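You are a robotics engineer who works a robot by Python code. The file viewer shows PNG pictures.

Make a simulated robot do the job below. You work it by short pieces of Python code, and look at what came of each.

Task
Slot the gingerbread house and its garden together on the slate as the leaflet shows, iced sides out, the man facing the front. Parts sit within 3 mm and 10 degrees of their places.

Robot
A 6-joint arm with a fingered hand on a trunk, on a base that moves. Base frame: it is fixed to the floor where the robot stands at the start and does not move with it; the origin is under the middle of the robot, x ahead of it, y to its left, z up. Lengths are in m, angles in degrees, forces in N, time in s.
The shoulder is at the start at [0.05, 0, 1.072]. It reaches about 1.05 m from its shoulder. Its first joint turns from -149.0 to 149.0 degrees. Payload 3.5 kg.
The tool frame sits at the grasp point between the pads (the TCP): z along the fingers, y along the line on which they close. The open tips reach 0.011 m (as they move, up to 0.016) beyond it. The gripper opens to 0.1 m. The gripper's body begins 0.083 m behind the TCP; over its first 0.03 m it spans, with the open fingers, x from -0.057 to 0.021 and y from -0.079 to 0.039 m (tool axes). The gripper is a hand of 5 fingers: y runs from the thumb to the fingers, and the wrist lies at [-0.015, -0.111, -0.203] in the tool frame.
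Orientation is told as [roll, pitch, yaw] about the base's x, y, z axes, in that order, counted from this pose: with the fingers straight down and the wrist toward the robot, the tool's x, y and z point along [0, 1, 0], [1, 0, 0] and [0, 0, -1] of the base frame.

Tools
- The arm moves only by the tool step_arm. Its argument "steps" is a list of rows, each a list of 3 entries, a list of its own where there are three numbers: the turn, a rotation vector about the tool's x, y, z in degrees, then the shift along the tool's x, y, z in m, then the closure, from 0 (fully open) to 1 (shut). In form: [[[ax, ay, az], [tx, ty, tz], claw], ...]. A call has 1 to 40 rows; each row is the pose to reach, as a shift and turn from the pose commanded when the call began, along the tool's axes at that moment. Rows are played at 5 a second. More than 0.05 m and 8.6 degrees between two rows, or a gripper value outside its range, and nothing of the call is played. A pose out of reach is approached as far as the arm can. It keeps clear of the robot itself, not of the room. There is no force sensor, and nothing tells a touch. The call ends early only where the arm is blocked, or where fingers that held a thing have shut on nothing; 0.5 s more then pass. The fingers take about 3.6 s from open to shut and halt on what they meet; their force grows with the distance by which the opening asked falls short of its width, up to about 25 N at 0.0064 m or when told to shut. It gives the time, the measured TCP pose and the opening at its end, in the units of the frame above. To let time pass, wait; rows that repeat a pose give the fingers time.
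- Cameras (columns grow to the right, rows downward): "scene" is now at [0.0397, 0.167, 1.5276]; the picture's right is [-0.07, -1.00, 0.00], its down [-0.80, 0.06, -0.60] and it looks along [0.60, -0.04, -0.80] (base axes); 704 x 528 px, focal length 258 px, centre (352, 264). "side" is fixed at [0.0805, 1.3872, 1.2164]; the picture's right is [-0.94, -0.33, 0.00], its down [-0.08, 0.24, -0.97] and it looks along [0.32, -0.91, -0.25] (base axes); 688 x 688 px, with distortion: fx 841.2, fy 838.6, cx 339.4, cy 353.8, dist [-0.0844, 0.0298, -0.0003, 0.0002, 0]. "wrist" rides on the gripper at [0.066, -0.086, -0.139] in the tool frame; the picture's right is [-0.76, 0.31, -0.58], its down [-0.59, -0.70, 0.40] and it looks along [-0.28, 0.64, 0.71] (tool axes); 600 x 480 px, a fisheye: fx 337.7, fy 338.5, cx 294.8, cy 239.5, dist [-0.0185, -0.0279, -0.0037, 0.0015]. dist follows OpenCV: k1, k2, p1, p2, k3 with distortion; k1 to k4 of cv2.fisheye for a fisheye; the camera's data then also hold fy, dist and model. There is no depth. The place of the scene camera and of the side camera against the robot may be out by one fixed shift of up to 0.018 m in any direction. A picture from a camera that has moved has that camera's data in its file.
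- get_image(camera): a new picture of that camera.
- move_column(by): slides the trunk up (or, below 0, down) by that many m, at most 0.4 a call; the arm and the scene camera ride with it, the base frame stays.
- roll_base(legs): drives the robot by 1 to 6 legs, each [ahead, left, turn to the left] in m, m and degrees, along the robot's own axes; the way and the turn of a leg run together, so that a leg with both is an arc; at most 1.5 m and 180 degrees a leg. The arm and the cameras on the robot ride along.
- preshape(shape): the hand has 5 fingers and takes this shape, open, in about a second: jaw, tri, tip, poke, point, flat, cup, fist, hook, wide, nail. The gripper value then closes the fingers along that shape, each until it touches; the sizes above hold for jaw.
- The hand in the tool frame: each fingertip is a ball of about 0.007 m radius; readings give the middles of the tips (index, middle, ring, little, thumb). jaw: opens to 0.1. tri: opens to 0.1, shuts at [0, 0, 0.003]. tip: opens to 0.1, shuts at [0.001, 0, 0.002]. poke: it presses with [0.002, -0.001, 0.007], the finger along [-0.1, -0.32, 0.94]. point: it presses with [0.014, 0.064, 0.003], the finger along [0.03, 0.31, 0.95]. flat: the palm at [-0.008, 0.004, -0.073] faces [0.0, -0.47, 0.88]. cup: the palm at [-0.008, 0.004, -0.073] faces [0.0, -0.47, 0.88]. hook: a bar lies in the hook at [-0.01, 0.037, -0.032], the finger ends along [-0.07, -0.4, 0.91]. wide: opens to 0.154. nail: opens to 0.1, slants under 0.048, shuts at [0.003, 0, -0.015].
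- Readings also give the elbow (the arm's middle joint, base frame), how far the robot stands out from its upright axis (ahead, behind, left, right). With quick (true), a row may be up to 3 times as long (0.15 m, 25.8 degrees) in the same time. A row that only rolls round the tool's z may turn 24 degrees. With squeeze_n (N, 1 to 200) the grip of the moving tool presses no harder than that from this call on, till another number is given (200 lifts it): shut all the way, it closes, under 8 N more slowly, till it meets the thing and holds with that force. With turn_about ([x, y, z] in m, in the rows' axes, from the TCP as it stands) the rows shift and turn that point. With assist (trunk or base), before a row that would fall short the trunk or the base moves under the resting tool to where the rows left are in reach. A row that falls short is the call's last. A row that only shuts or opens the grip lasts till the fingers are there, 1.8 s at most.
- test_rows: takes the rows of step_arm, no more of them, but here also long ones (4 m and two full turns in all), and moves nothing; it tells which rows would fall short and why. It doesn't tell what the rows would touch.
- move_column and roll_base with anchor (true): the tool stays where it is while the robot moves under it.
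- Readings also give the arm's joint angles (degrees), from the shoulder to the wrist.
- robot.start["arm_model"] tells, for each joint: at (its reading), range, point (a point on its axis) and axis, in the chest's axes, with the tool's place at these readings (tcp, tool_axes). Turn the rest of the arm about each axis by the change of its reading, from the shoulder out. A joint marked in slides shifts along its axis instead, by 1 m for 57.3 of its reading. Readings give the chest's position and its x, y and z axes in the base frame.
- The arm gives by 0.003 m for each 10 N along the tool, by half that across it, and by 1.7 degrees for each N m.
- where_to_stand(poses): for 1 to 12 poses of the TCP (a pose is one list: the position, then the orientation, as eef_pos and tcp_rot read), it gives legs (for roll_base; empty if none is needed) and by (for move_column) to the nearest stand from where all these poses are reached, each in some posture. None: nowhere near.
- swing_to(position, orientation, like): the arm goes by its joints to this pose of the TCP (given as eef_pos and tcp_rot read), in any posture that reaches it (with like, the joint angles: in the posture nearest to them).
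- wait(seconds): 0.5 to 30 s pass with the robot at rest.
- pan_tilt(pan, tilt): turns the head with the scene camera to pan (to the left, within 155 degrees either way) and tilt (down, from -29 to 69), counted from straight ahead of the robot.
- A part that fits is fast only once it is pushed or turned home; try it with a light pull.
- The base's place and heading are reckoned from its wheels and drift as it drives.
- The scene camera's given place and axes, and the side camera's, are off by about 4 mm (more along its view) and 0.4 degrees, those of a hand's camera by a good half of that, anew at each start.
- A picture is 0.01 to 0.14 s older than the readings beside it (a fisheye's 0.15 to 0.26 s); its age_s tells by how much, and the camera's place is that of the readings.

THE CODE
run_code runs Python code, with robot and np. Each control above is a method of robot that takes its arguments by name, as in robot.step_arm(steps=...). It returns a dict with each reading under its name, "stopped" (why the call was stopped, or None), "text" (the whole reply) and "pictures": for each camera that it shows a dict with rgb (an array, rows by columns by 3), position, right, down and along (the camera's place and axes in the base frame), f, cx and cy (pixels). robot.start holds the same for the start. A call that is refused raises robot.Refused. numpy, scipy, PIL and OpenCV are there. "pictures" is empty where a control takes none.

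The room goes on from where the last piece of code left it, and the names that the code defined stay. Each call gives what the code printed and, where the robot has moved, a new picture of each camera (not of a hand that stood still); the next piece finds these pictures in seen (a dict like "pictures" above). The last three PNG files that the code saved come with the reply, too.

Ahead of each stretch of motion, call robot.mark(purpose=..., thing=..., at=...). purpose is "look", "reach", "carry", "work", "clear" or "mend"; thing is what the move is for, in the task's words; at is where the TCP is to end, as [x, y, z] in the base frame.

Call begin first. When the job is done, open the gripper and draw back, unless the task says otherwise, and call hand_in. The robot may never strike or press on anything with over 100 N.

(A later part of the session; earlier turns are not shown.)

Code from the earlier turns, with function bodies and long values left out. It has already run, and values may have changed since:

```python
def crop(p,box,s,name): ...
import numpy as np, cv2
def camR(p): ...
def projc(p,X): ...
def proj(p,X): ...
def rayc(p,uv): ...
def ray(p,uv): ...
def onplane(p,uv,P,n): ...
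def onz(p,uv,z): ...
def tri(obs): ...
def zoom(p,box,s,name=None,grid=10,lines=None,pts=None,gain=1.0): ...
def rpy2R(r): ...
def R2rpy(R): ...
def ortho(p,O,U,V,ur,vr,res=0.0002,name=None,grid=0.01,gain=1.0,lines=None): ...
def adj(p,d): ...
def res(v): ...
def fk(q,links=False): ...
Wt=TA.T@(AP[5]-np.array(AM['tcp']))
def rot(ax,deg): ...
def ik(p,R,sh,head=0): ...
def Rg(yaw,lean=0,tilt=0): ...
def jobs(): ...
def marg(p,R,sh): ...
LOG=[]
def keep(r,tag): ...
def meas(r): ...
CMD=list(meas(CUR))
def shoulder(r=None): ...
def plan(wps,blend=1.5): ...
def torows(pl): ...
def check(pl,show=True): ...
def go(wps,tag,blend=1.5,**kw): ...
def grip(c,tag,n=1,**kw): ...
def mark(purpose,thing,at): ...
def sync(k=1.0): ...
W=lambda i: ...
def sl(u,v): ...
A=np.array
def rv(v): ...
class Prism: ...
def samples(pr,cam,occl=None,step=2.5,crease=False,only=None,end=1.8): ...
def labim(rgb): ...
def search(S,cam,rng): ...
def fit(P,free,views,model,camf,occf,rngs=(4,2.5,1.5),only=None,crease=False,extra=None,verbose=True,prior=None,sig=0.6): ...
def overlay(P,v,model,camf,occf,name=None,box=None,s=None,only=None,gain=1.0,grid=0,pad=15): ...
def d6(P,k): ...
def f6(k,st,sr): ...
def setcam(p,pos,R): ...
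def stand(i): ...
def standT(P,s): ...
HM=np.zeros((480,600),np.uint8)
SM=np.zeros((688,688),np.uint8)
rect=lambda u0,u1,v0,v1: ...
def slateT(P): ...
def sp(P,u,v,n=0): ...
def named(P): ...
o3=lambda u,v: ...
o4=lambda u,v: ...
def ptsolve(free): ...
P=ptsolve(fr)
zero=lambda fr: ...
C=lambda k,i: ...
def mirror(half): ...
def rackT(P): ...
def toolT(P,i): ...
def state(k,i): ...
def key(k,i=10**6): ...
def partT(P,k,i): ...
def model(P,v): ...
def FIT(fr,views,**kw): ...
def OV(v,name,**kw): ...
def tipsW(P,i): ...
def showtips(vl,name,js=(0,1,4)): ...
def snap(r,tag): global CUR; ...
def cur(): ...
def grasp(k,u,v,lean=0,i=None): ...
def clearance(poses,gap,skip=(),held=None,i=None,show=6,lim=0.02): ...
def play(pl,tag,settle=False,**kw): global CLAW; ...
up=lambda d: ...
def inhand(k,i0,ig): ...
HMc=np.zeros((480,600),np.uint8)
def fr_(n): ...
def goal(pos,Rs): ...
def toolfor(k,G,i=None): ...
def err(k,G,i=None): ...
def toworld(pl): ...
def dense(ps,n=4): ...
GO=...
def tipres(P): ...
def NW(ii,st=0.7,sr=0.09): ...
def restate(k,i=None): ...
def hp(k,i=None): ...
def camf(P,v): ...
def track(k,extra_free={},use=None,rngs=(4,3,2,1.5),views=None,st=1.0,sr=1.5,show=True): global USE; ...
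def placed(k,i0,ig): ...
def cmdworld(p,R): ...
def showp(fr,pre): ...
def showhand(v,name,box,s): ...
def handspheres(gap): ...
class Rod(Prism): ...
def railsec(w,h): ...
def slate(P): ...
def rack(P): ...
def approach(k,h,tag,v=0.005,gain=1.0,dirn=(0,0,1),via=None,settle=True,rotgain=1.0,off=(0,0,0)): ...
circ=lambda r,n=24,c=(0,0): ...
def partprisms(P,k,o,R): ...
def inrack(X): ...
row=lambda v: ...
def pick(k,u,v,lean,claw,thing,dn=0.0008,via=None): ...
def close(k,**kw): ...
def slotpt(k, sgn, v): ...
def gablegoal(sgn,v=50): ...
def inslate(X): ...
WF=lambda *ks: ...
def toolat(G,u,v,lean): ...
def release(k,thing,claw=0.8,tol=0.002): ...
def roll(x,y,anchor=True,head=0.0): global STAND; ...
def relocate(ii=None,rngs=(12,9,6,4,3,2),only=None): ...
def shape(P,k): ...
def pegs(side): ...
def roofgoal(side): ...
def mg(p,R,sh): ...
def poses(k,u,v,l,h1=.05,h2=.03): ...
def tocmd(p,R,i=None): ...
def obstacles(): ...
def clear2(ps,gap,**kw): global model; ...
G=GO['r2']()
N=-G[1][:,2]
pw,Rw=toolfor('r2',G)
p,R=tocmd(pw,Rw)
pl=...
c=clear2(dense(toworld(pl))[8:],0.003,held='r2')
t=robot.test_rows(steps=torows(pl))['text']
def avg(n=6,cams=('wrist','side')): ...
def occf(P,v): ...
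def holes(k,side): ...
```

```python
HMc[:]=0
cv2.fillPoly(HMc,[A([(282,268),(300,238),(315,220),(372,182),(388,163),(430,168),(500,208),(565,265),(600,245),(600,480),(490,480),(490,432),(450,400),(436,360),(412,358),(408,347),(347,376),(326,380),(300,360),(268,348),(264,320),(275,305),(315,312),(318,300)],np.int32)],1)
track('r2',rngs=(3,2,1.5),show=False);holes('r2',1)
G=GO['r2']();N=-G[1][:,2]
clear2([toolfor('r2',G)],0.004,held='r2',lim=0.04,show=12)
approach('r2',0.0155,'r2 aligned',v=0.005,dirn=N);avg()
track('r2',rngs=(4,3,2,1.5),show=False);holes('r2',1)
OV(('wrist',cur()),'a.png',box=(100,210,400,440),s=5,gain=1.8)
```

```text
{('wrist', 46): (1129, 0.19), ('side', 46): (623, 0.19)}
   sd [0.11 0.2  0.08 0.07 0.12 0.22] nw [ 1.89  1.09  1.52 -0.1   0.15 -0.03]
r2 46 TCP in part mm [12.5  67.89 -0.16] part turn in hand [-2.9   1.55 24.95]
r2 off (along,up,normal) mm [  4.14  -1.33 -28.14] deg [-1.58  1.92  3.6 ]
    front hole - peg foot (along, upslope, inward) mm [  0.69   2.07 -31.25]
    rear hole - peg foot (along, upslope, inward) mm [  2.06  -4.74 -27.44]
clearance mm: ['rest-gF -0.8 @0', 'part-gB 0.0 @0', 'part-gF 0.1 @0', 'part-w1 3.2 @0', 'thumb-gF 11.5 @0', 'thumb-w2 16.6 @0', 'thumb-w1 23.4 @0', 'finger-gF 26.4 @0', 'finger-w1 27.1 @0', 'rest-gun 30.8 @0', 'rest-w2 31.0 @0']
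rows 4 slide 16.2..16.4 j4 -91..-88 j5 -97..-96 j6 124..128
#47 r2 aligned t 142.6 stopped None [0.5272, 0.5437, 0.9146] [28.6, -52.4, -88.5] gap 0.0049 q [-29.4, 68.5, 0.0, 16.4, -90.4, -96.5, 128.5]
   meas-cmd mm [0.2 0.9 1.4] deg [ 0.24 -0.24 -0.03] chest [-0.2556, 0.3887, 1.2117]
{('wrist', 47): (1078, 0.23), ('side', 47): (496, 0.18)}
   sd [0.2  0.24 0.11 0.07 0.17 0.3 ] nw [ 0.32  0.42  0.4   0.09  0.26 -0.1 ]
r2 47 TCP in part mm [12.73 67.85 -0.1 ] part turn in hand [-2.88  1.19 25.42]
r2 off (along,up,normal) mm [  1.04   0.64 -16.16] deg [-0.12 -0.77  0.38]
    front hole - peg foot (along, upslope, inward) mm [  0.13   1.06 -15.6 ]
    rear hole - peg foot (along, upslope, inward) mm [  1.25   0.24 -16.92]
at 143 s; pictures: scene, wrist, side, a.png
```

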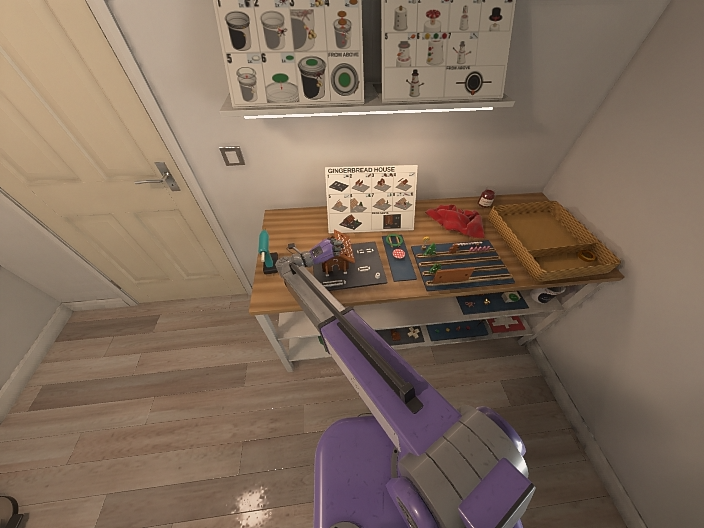

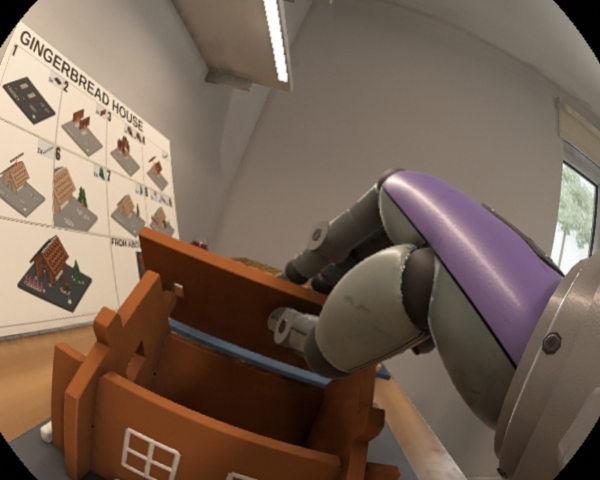

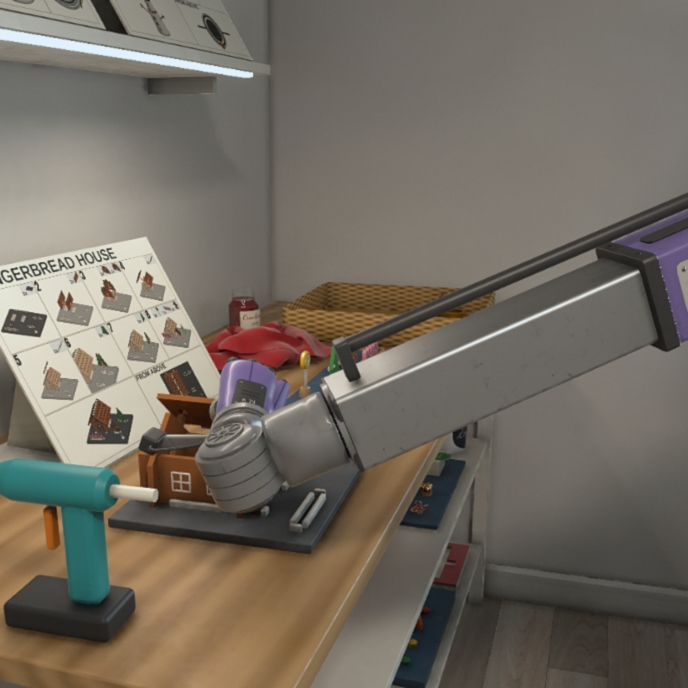

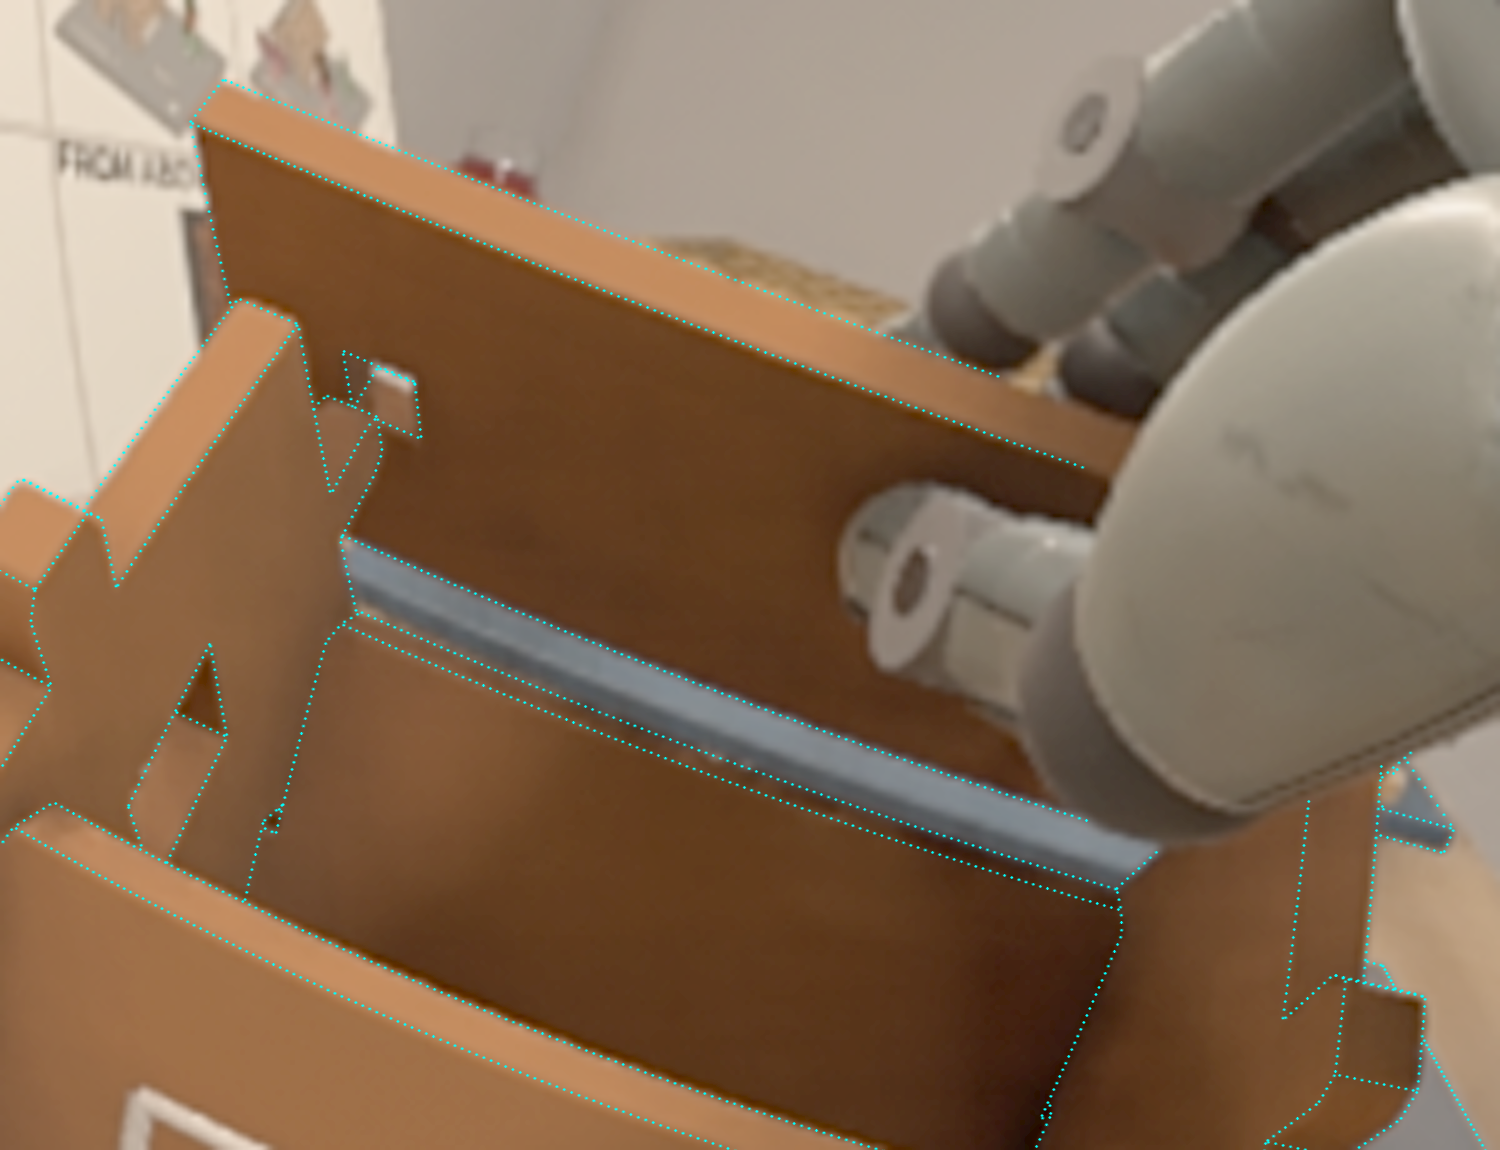

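```python
approach('r2',0.007,'r2 entering',v=0.003,dirn=N,via=0.0145,gain=0.8,rotgain=0.7);avg()
track('r2',WF('gB','gF'),rngs=(4,3,2,1.5),show=False);holes('r2',1)
OV(('wrist',cur()),'a.png',box=(100,210,400,440),s=5,gain=1.8)
```

```text
rows 5 slide 16.4..16.6 j4 -91..-91 j5 -96..-96 j6 128..128
#48 r2 entering t 144.4 stopped None [0.528, 0.548, 0.9065] [27.7, -52.4, -87.3] gap 0.0003 q [-29.8, 68.1, 0.0, 16.5, -90.2, -96.3, 128.3]
   meas-cmd mm [ 1.  -0.2  0.7] deg [ 0.33  0.08 -0.09] chest [-0.2557, 0.3887, 1.2117]
{('wrist', 48): (1002, 0.23), ('side', 48): (448, 0.17)}
   sd [0.23 0.23 0.43 0.35 0.3  0.43] nw [ 1.09  1.81  1.26  0.08  0.17 -0.08]
r2 48 TCP in part mm [13.38 68.2  -0.98] part turn in hand [-3.43 -1.64 25.5 ]
r2 off (along,up,normal) mm [-0.33  0.3  -5.38] deg [-1.22 -2.68  0.3 ]
    front hole - peg foot (along, upslope, inward) mm [-1.2   0.81 -4.02]
    rear hole - peg foot (along, upslope, inward) mm [-0.23 -0.09 -8.7 ]
at 144 s; pictures: scene, wrist, side, a.png
```

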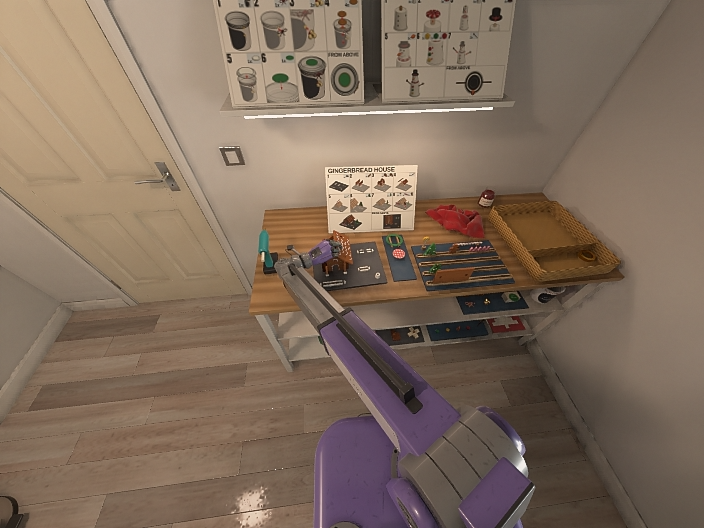

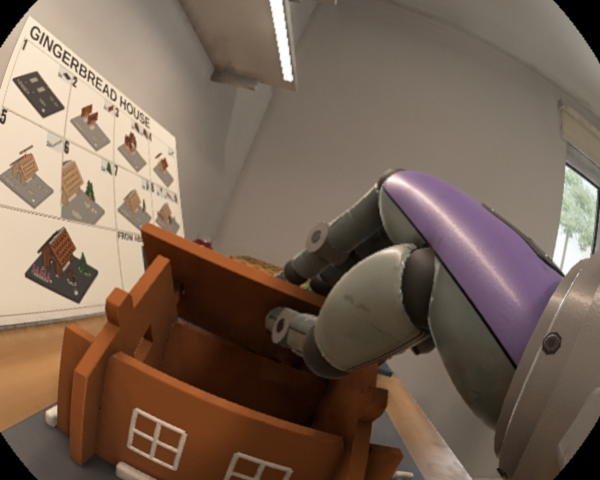

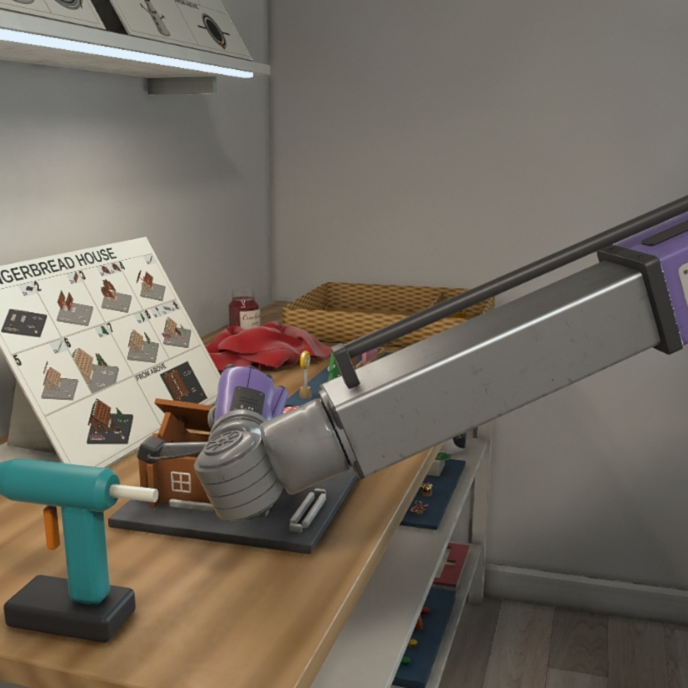

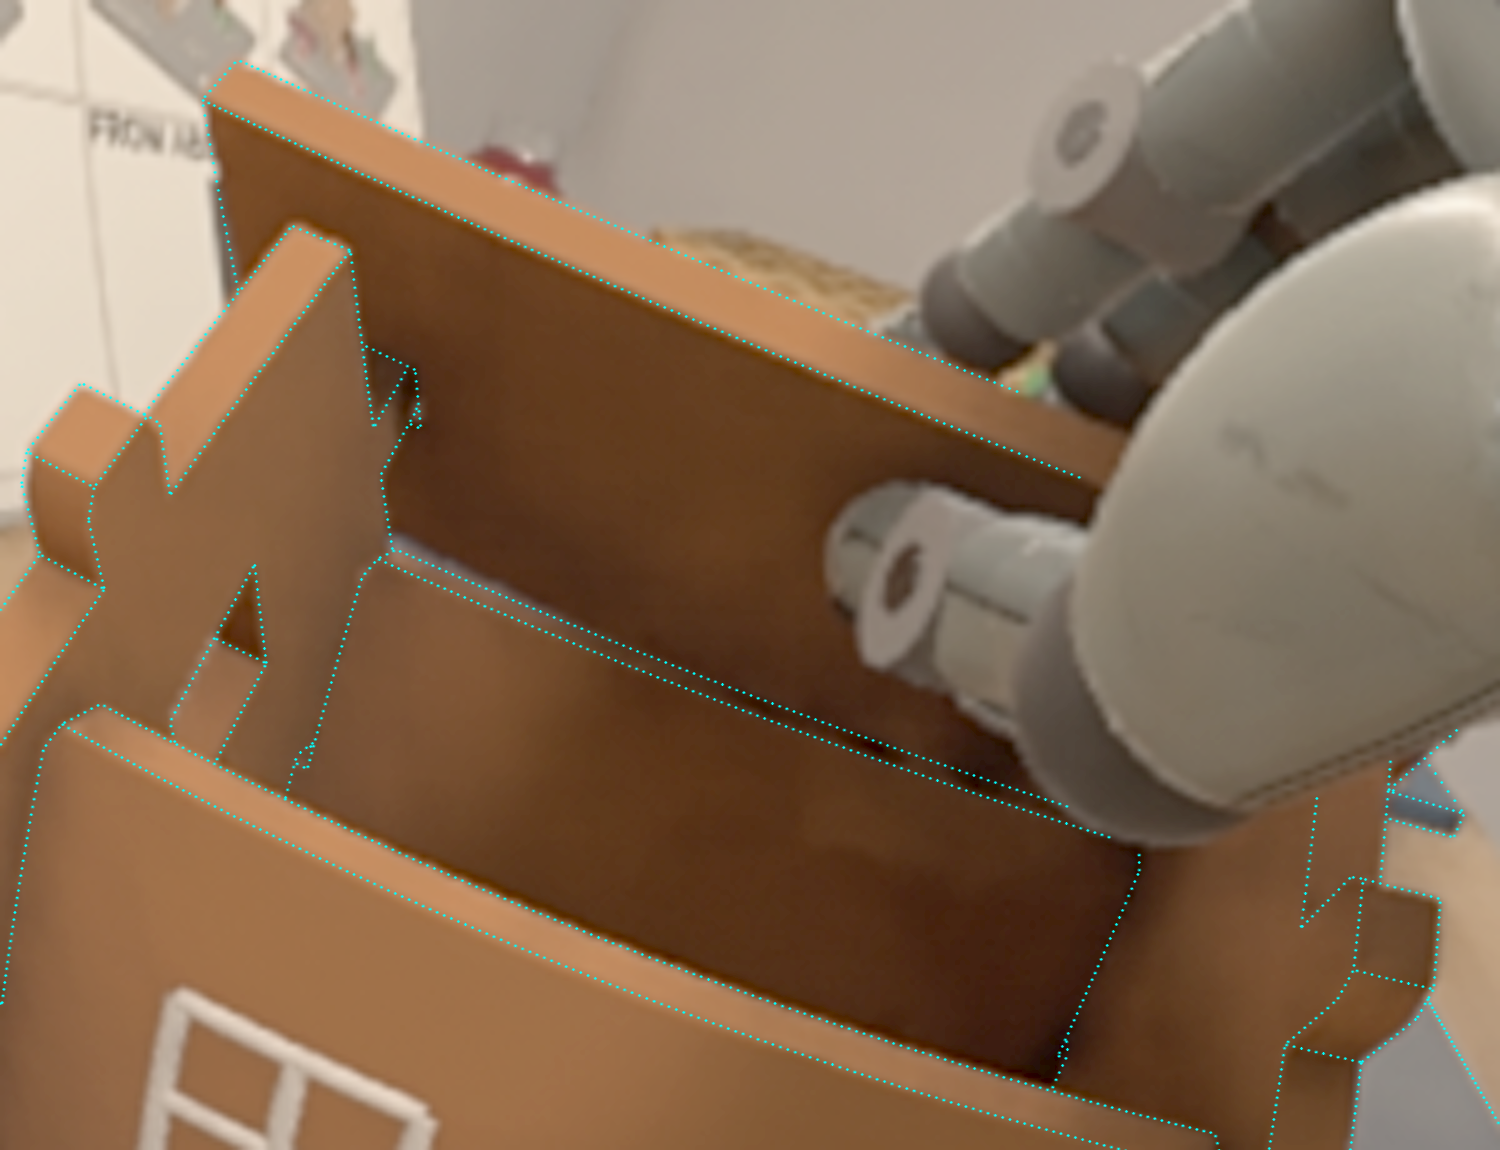

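```python
print(LOG[47]['fingertips'],LOG[48]['fingertips'])
approach('r2',0.0005,'r2 in',v=0.003,dirn=N,gain=0.7,rotgain=0.6);avg()
track('r2',WF('gB','gF'),rngs=(5,4,3,2,1.5),show=False);holes('r2',1);print(CUR['fingertips'])
OV(('wrist',cur()),'a.png',box=(100,210,400,440),s=5,gain=1.8)
```

```text
[[0.0092, 0.0073, 0.0023], [-0.0097, 0.0072, 0.004], [-0.0227, -0.019, -0.0553], [-0.0315, -0.0172, -0.0629], [-0.0011, -0.0077, 0.0018]] [[0.0102, 0.0068, 0.002], [-0.0089, 0.0073, 0.0038], [-0.0227, -0.019, -0.0553], [-0.0315, -0.0172, -0.0629], [0.0006, -0.0081, 0.003]]
rows 3 slide 16.5..16.6 j4 -91..-91 j5 -96..-96 j6 128..128
#49 r2 in t 146.0 stopped None [0.5269, 0.5516, 0.9046] [26.3, -53.4, -84.9] gap 0.0002 q [-30.1, 67.6, 0.0, 16.4, -91.2, -95.5, 127.7]
   meas-cmd mm [0.7 0.1 3.1] deg [ 0.13 -0.18  0.02] chest [-0.2558, 0.3886, 1.2117]
{('wrist', 49): (1008, 0.23), ('side', 49): (423, 0.17)}
   sd [0.29 0.3  0.54 0.43 0.31 0.47] nw [-0.34  1.17 -0.04 -0.05  0.05 -0.14]
r2 49 TCP in part mm [14.4  67.88 -2.12] part turn in hand [-1.26  0.21 25.65]
r2 off (along,up,normal) mm [-0.38  0.   -3.82] deg [ 2.25 -0.14  0.39]
    front hole - peg foot (along, upslope, inward) mm [-1.15  0.35 -2.08]
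    rear hole - peg foot (along, upslope, inward) mm [-0.25 -0.69 -2.  ]
[[0.0117, 0.006, 0.0022], [-0.0089, 0.0073, 0.0038], [-0.0227, -0.019, -0.0553], [-0.0315, -0.0172, -0.0629], [0.0018, -0.0101, 0.0036]]
at 146 s; pictures: scene, wrist, side, a.png
```

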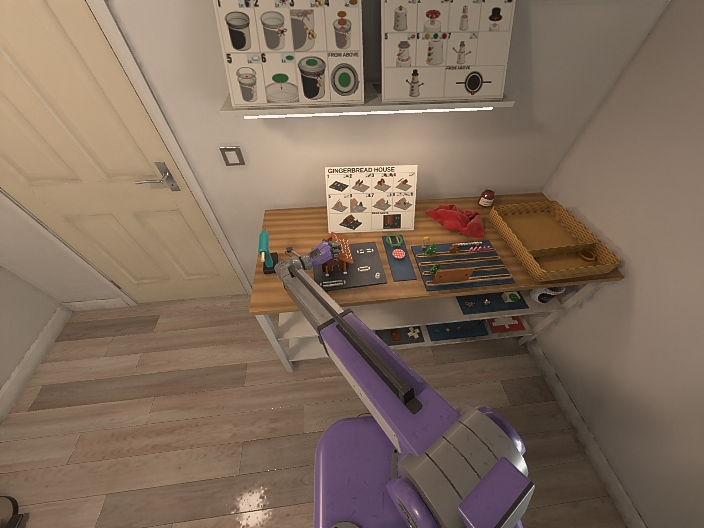

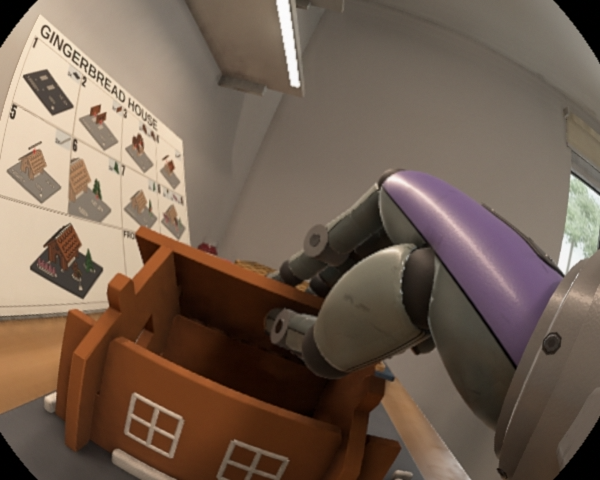

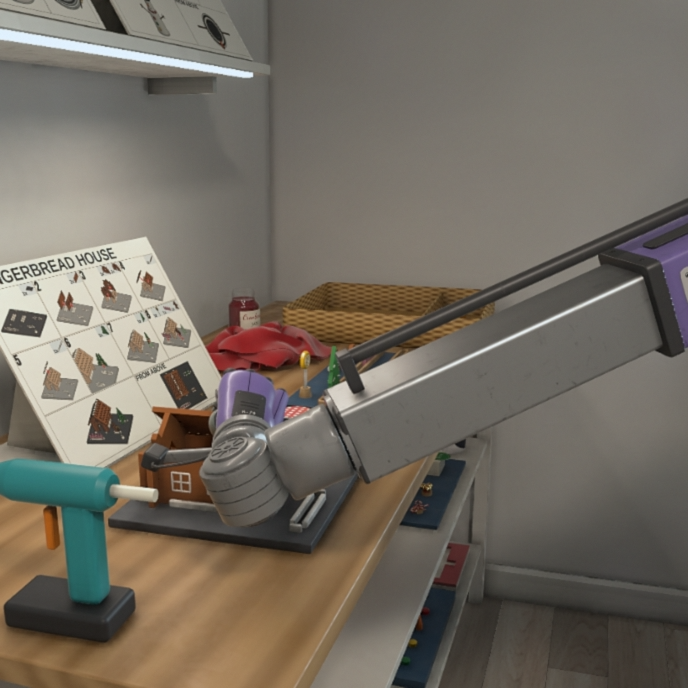

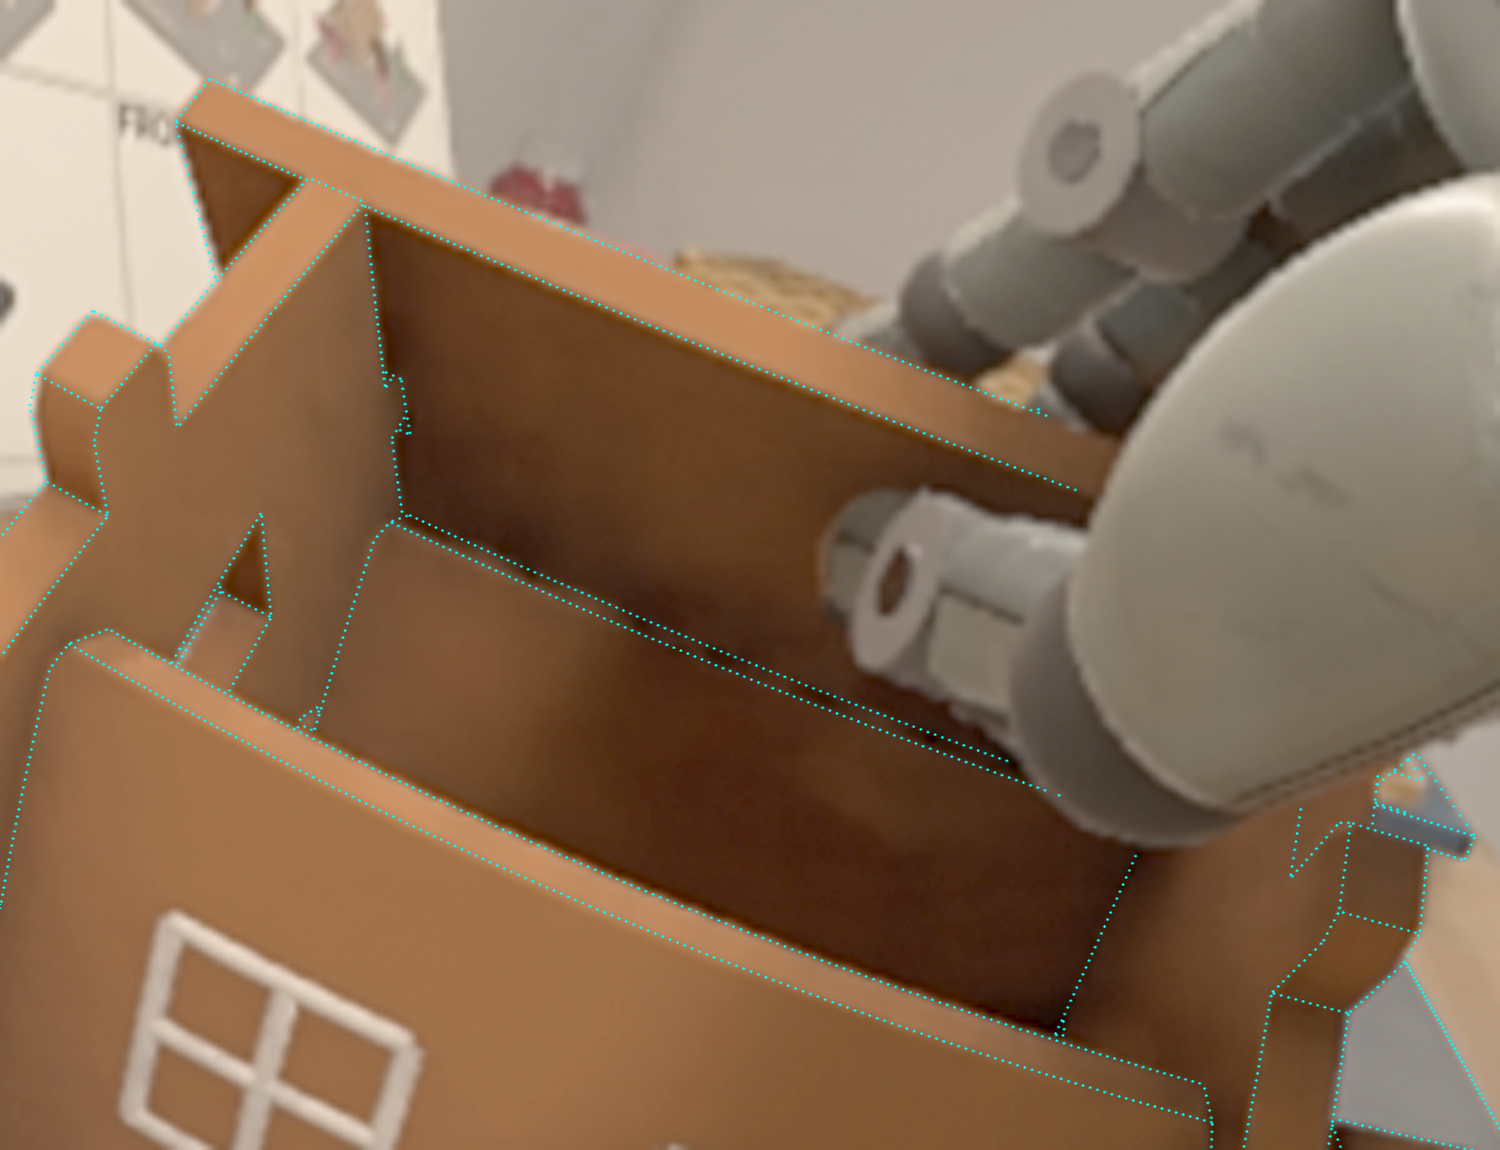

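```python
mark('clear','first roof plate',CMD[0]+A([-.015,.02,.06]))
ig=cur();grip(0.86,'release r2',settle=True);avg();placed('r2',cur(),ig)
track('r2',WF('gB','gF'),rngs=(5,4,3,2,1.5),show=False);holes('r2',1)
OV(('wrist',cur()),'a.png',box=(100,210,400,440),s=5,gain=1.8);OV(('side',cur()),'b.png',box=(130,390,230,500),s=9,gain=1.7)
```

```text
rows 1 slide 16.5..16.5 j4 -91..-91 j5 -96..-96 j6 128..128
#50 release r2 t 148.4 stopped None [0.5264, 0.5526, 0.9033] [26.0, -53.4, -84.7] gap 0.0141 q [-30.1, 67.6, 0.0, 16.4, -91.1, -95.5, 127.5]
   meas-cmd mm [0.2 1.1 1.8] deg [ 0.11 -0.01 -0.02] chest [-0.256, 0.3889, 1.2117]
   tips [[0.0085, 0.0149, 0.0039], [-0.0081, 0.0147, 0.0041], [-0.0241, -0.0172, -0.0407], [-0.0328, -0.016, -0.0486], [-0.0001, -0.0157, 0.0029]]
{('wrist', 50): (965, 0.28), ('side', 50): (424, 0.17)}
   sd [0.5  0.46 0.68 0.43 0.33 0.51] nw [ 0.4   1.85 -0.1  -0.17 -0.17 -0.16]
r2 50 TCP in part mm [15.27 69.61 -0.76] part turn in hand [-2.57  0.95 24.59]
r2 off (along,up,normal) mm [-0.98 -0.03 -2.66] deg [ 1.27  0.51 -0.24]
    front hole - peg foot (along, upslope, inward) mm [-1.03 -0.23 -2.27]
    rear hole - peg foot (along, upslope, inward) mm [-0.48 -0.01 -1.05]
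at 148 s; pictures: scene, wrist, side, a.png, b.png
```

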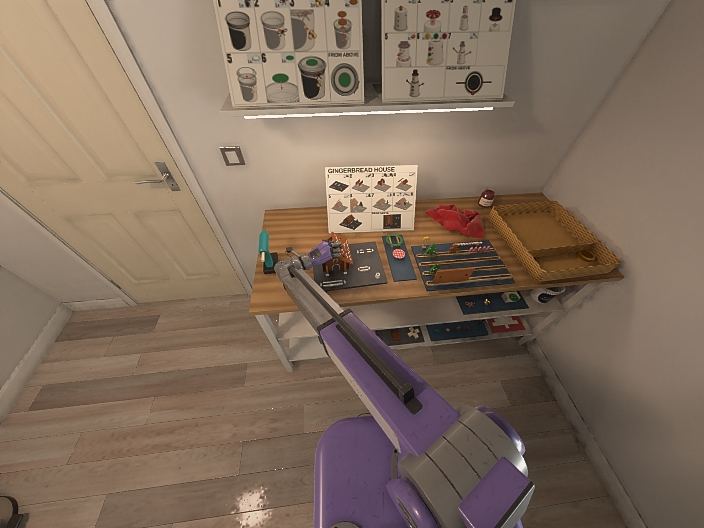

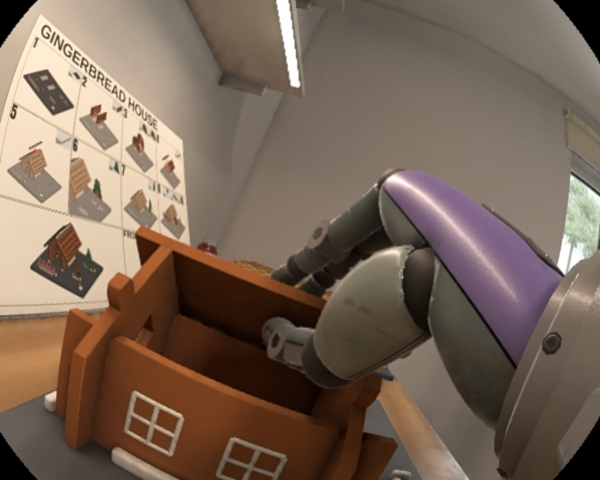

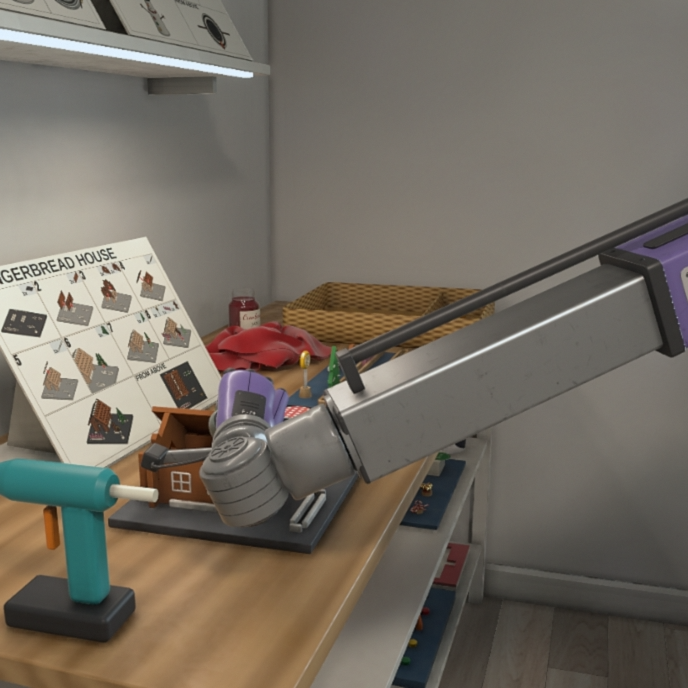

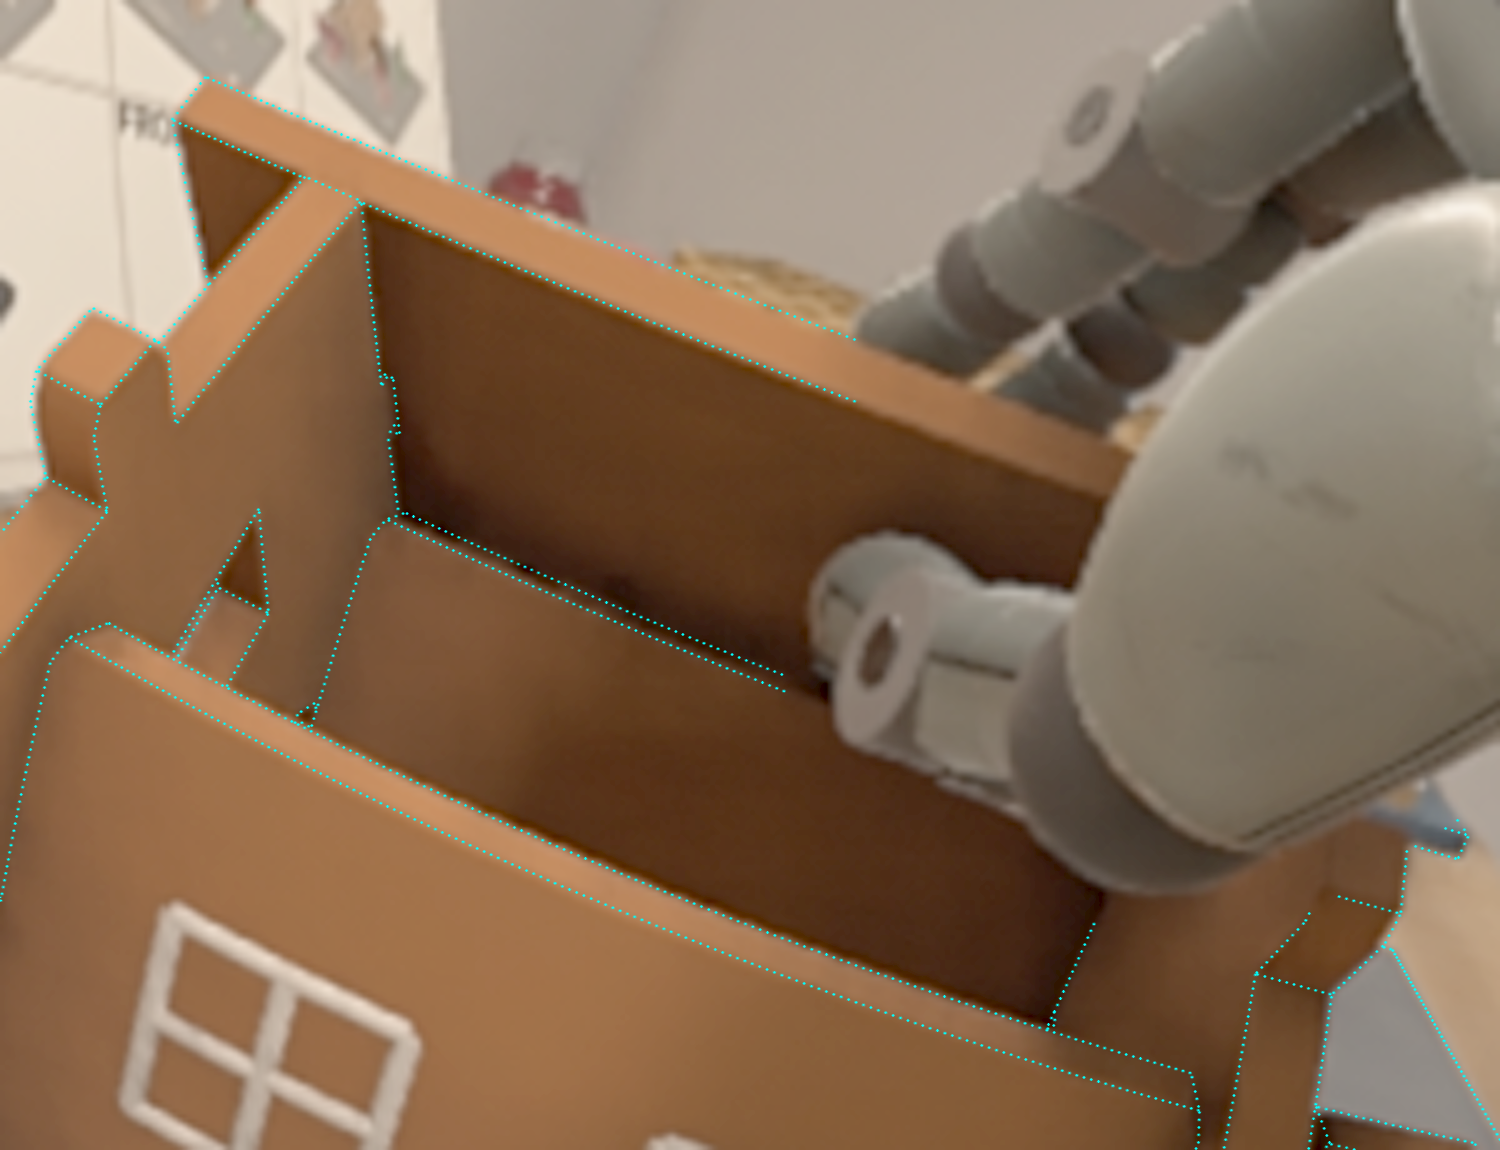

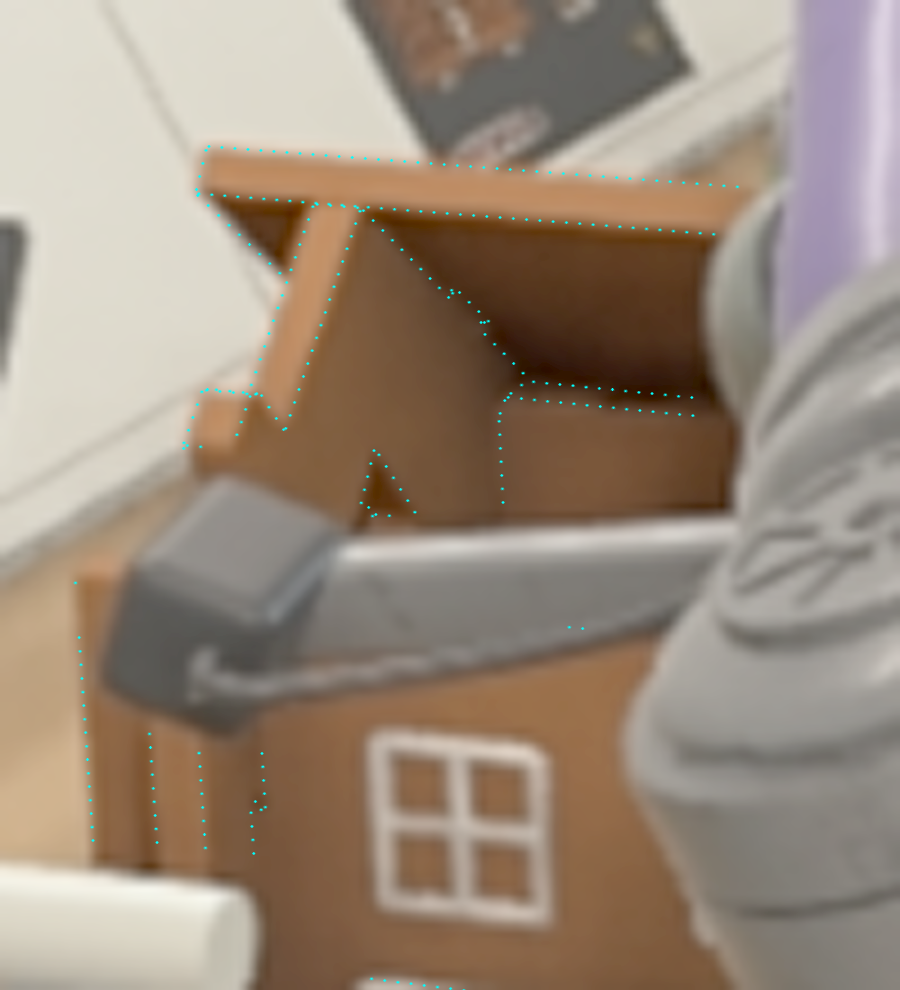

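```python
G=GO['r2']();uu,vv,nn=G[1].T
p1=CMD[0]+vv*.029+uu*.008+nn*.0005;R1=rot(nn,-4)@CMD[1]
p2=p1+up(.05)+uu*.01;R2=rot(uu,-15)@R1
print((R2@Wt),(CMD[1]@Wt))
pg,Rgp=grasp('r1',-68,58,57);p,R=tocmd(pg,Rgp);back=-R[:,2]
pl=plan([(p1,R1,0.008),(p2,R2,0.025),(A([.42,.34,.97]),Rg(-15,35,5),0.04),(p+back*.07,R,0.04),(p+back*.032,R,0.02)],blend=1.2)
check(pl);ps=dense(toworld([(CMD[0],CMD[1])]+pl));clear2(ps[:6],0.017,lim=0.03,show=10);c=clear2(ps[6:],0.017,lim=0.03,show=12)
t=robot.test_rows(steps=torows(pl))['text'];print(t)
```

```text
[-0.1311  0.1807  0.0629] [-0.1212  0.1972  0.0152]
rows 24 slide 1.8..16.4 j4 -92..-54 j5 -96..-36 j6 25..129
clearance mm: ['rest-gF 1.0 @0', 'rest-r2 2.7 @0', 'thumb-r2 3.6 @5', 'finger-r2 5.7 @0', 'thumb-gF 8.5 @0', 'thumb-w2 15.9 @0', 'thumb-w1 24.7 @0', 'finger-gF 27.0 @0']
clearance mm: ['thumb-r2 3.6 @7', 'finger-r2 5.8 @0', 'rest-gF 6.8 @0', 'rest-r2 8.5 @0', 'thumb-gF 9.6 @0', 'finger-r1 10.2 @90', 'thumb-r1 13.5 @90', 'thumb-w2 18.7 @0', 'finger-gF 24.2 @10']
every row is in reach
fingertips at the last pose, as now bent (base frame): [[0.406, 0.19, 0.873], [0.405, 0.181, 0.887], [0.372, 0.208, 0.925], [0.373, 0.21, 0.937], [0.376, 0.184, 0.881]]
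at 148 s; pictures: scene, wrist, side
```

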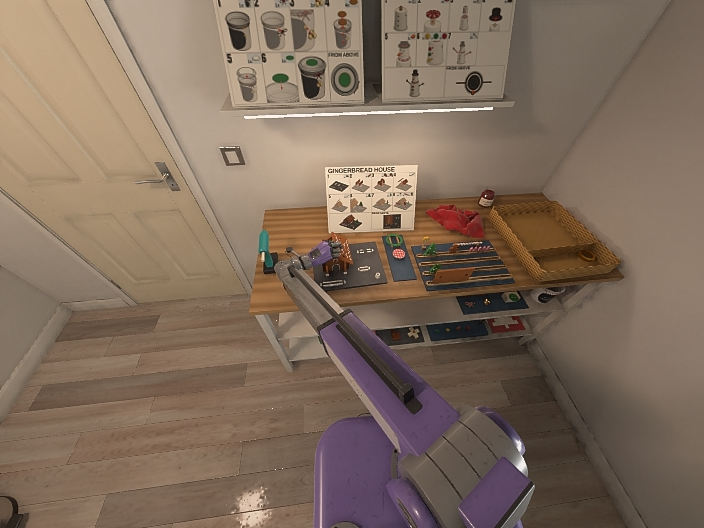

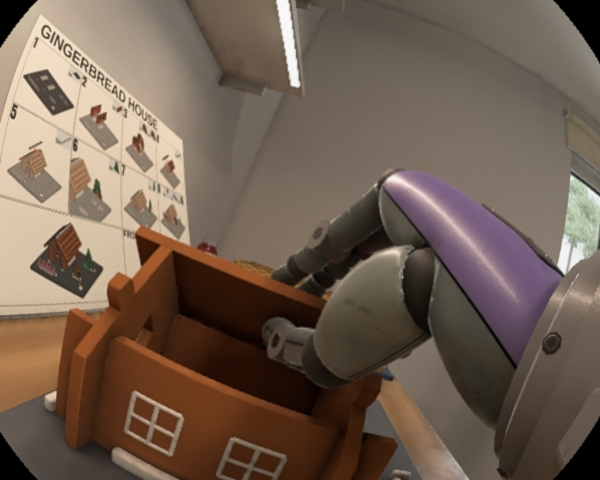

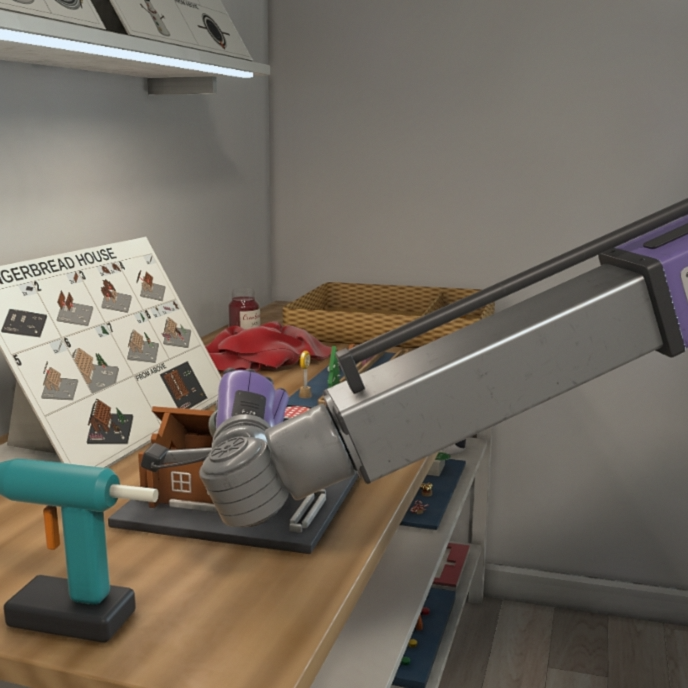

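```python
p1=CMD[0]+vv*.033+uu*.008+nn*.001;p2=p1+up(.05)+uu*.01+A([0,.003,0])
pl=plan([(p1,R1,0.008),(p2,R2,0.025),(A([.42,.34,.975]),Rg(-15,35,5),0.04,0.8),(p+back*.07,R,0.04),(p+back*.032,R,0.02)],blend=1.2)
ps=dense(toworld([(CMD[0],CMD[1])]+pl));c=clear2(ps[6:],0.017,lim=0.03,show=12);assert min(v[0] for v in c.values())>0.003
mark('reach','second roof plate',pg)
play(pl,'by r1',settle=True)
FIT(NW([cur()],2,0.1),[('wrist',cur())],rngs=(6,4,3,2),crease=0.3)
USE=['S','w1','w2','gB','gF','r2'];FIT({**WF('w1','w2','gB','gF'),**f6(key('r2'),1,1),**NW([50],1,.1)},[('side',cur()),('wrist',50)],crease=0.4,rngs=(3,2,1.5),verbose='s');USE=None
for k in('w1','w2','gB','gF','r2'): err(k,GO[k]())
holes('r2',1)
OV(('side',cur()),'a.png',box=(130,395,310,525),s=7,gain=1.5)
```

```text
clearance mm: ['thumb-r2 3.7 @0', 'finger-r2 5.6 @3', 'rest-gF 7.1 @0', 'rest-r2 8.8 @0', 'thumb-gF 9.9 @0', 'finger-r1 10.2 @90', 'thumb-r1 13.5 @90', 'thumb-w2 18.8 @0', 'finger-gF 24.4 @10']
rows 24 slide 1.8..16.4 j4 -92..-54 j5 -96..-36 j6 24..129
#51 by r1 t 154.9 stopped None [0.3914, 0.1867, 0.8812] [-56.7, -0.3, 2.9] gap 0.02 q [5.8, 66.7, 0.0, 2.5, -77.8, -35.8, 26.6]
   meas-cmd mm [ 0.8 -0.8 -0.5] deg [ 0.28 -0.19 -0.1 ] chest [-0.2561, 0.3874, 1.2131]
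{('wrist', 51): (1207, 0.23)}
nw51.x=-0.73(0.11)  nw51.y=0.73(0.13)  nw51.z=-0.60(0.15)  nw51.rx=-0.02(0.03)  nw51.ry=0.08(0.03)  nw51.rz=-0.13(0.02)
{('side', 51): (947, 0.24), ('wrist', 50): (950, 0.22)}
w1 off (along,up,normal) mm [ 0.05 -0.09  0.78] deg [0.14 0.12 0.16]
w2 off (along,up,normal) mm [-0.6   0.96 -0.05] deg [ 0.2   0.56 -0.06]
gB off (along,up,normal) mm [-0.29  0.27 -0.46] deg [-0.07  0.51  0.4 ]
gF off (along,up,normal) mm [-0.89  0.24  0.2 ] deg [0.43 0.22 0.45]
r2 off (along,up,normal) mm [-0.04  1.25 -0.39] deg [ 0.45 -0.14  0.26]
    front hole - peg foot (along, upslope, inward) mm [-0.62  1.61 -0.09]
    rear hole - peg foot (along, upslope, inward) mm [0.13 0.82 0.02]
at 155 s; pictures: scene, wrist, side, a.png
```

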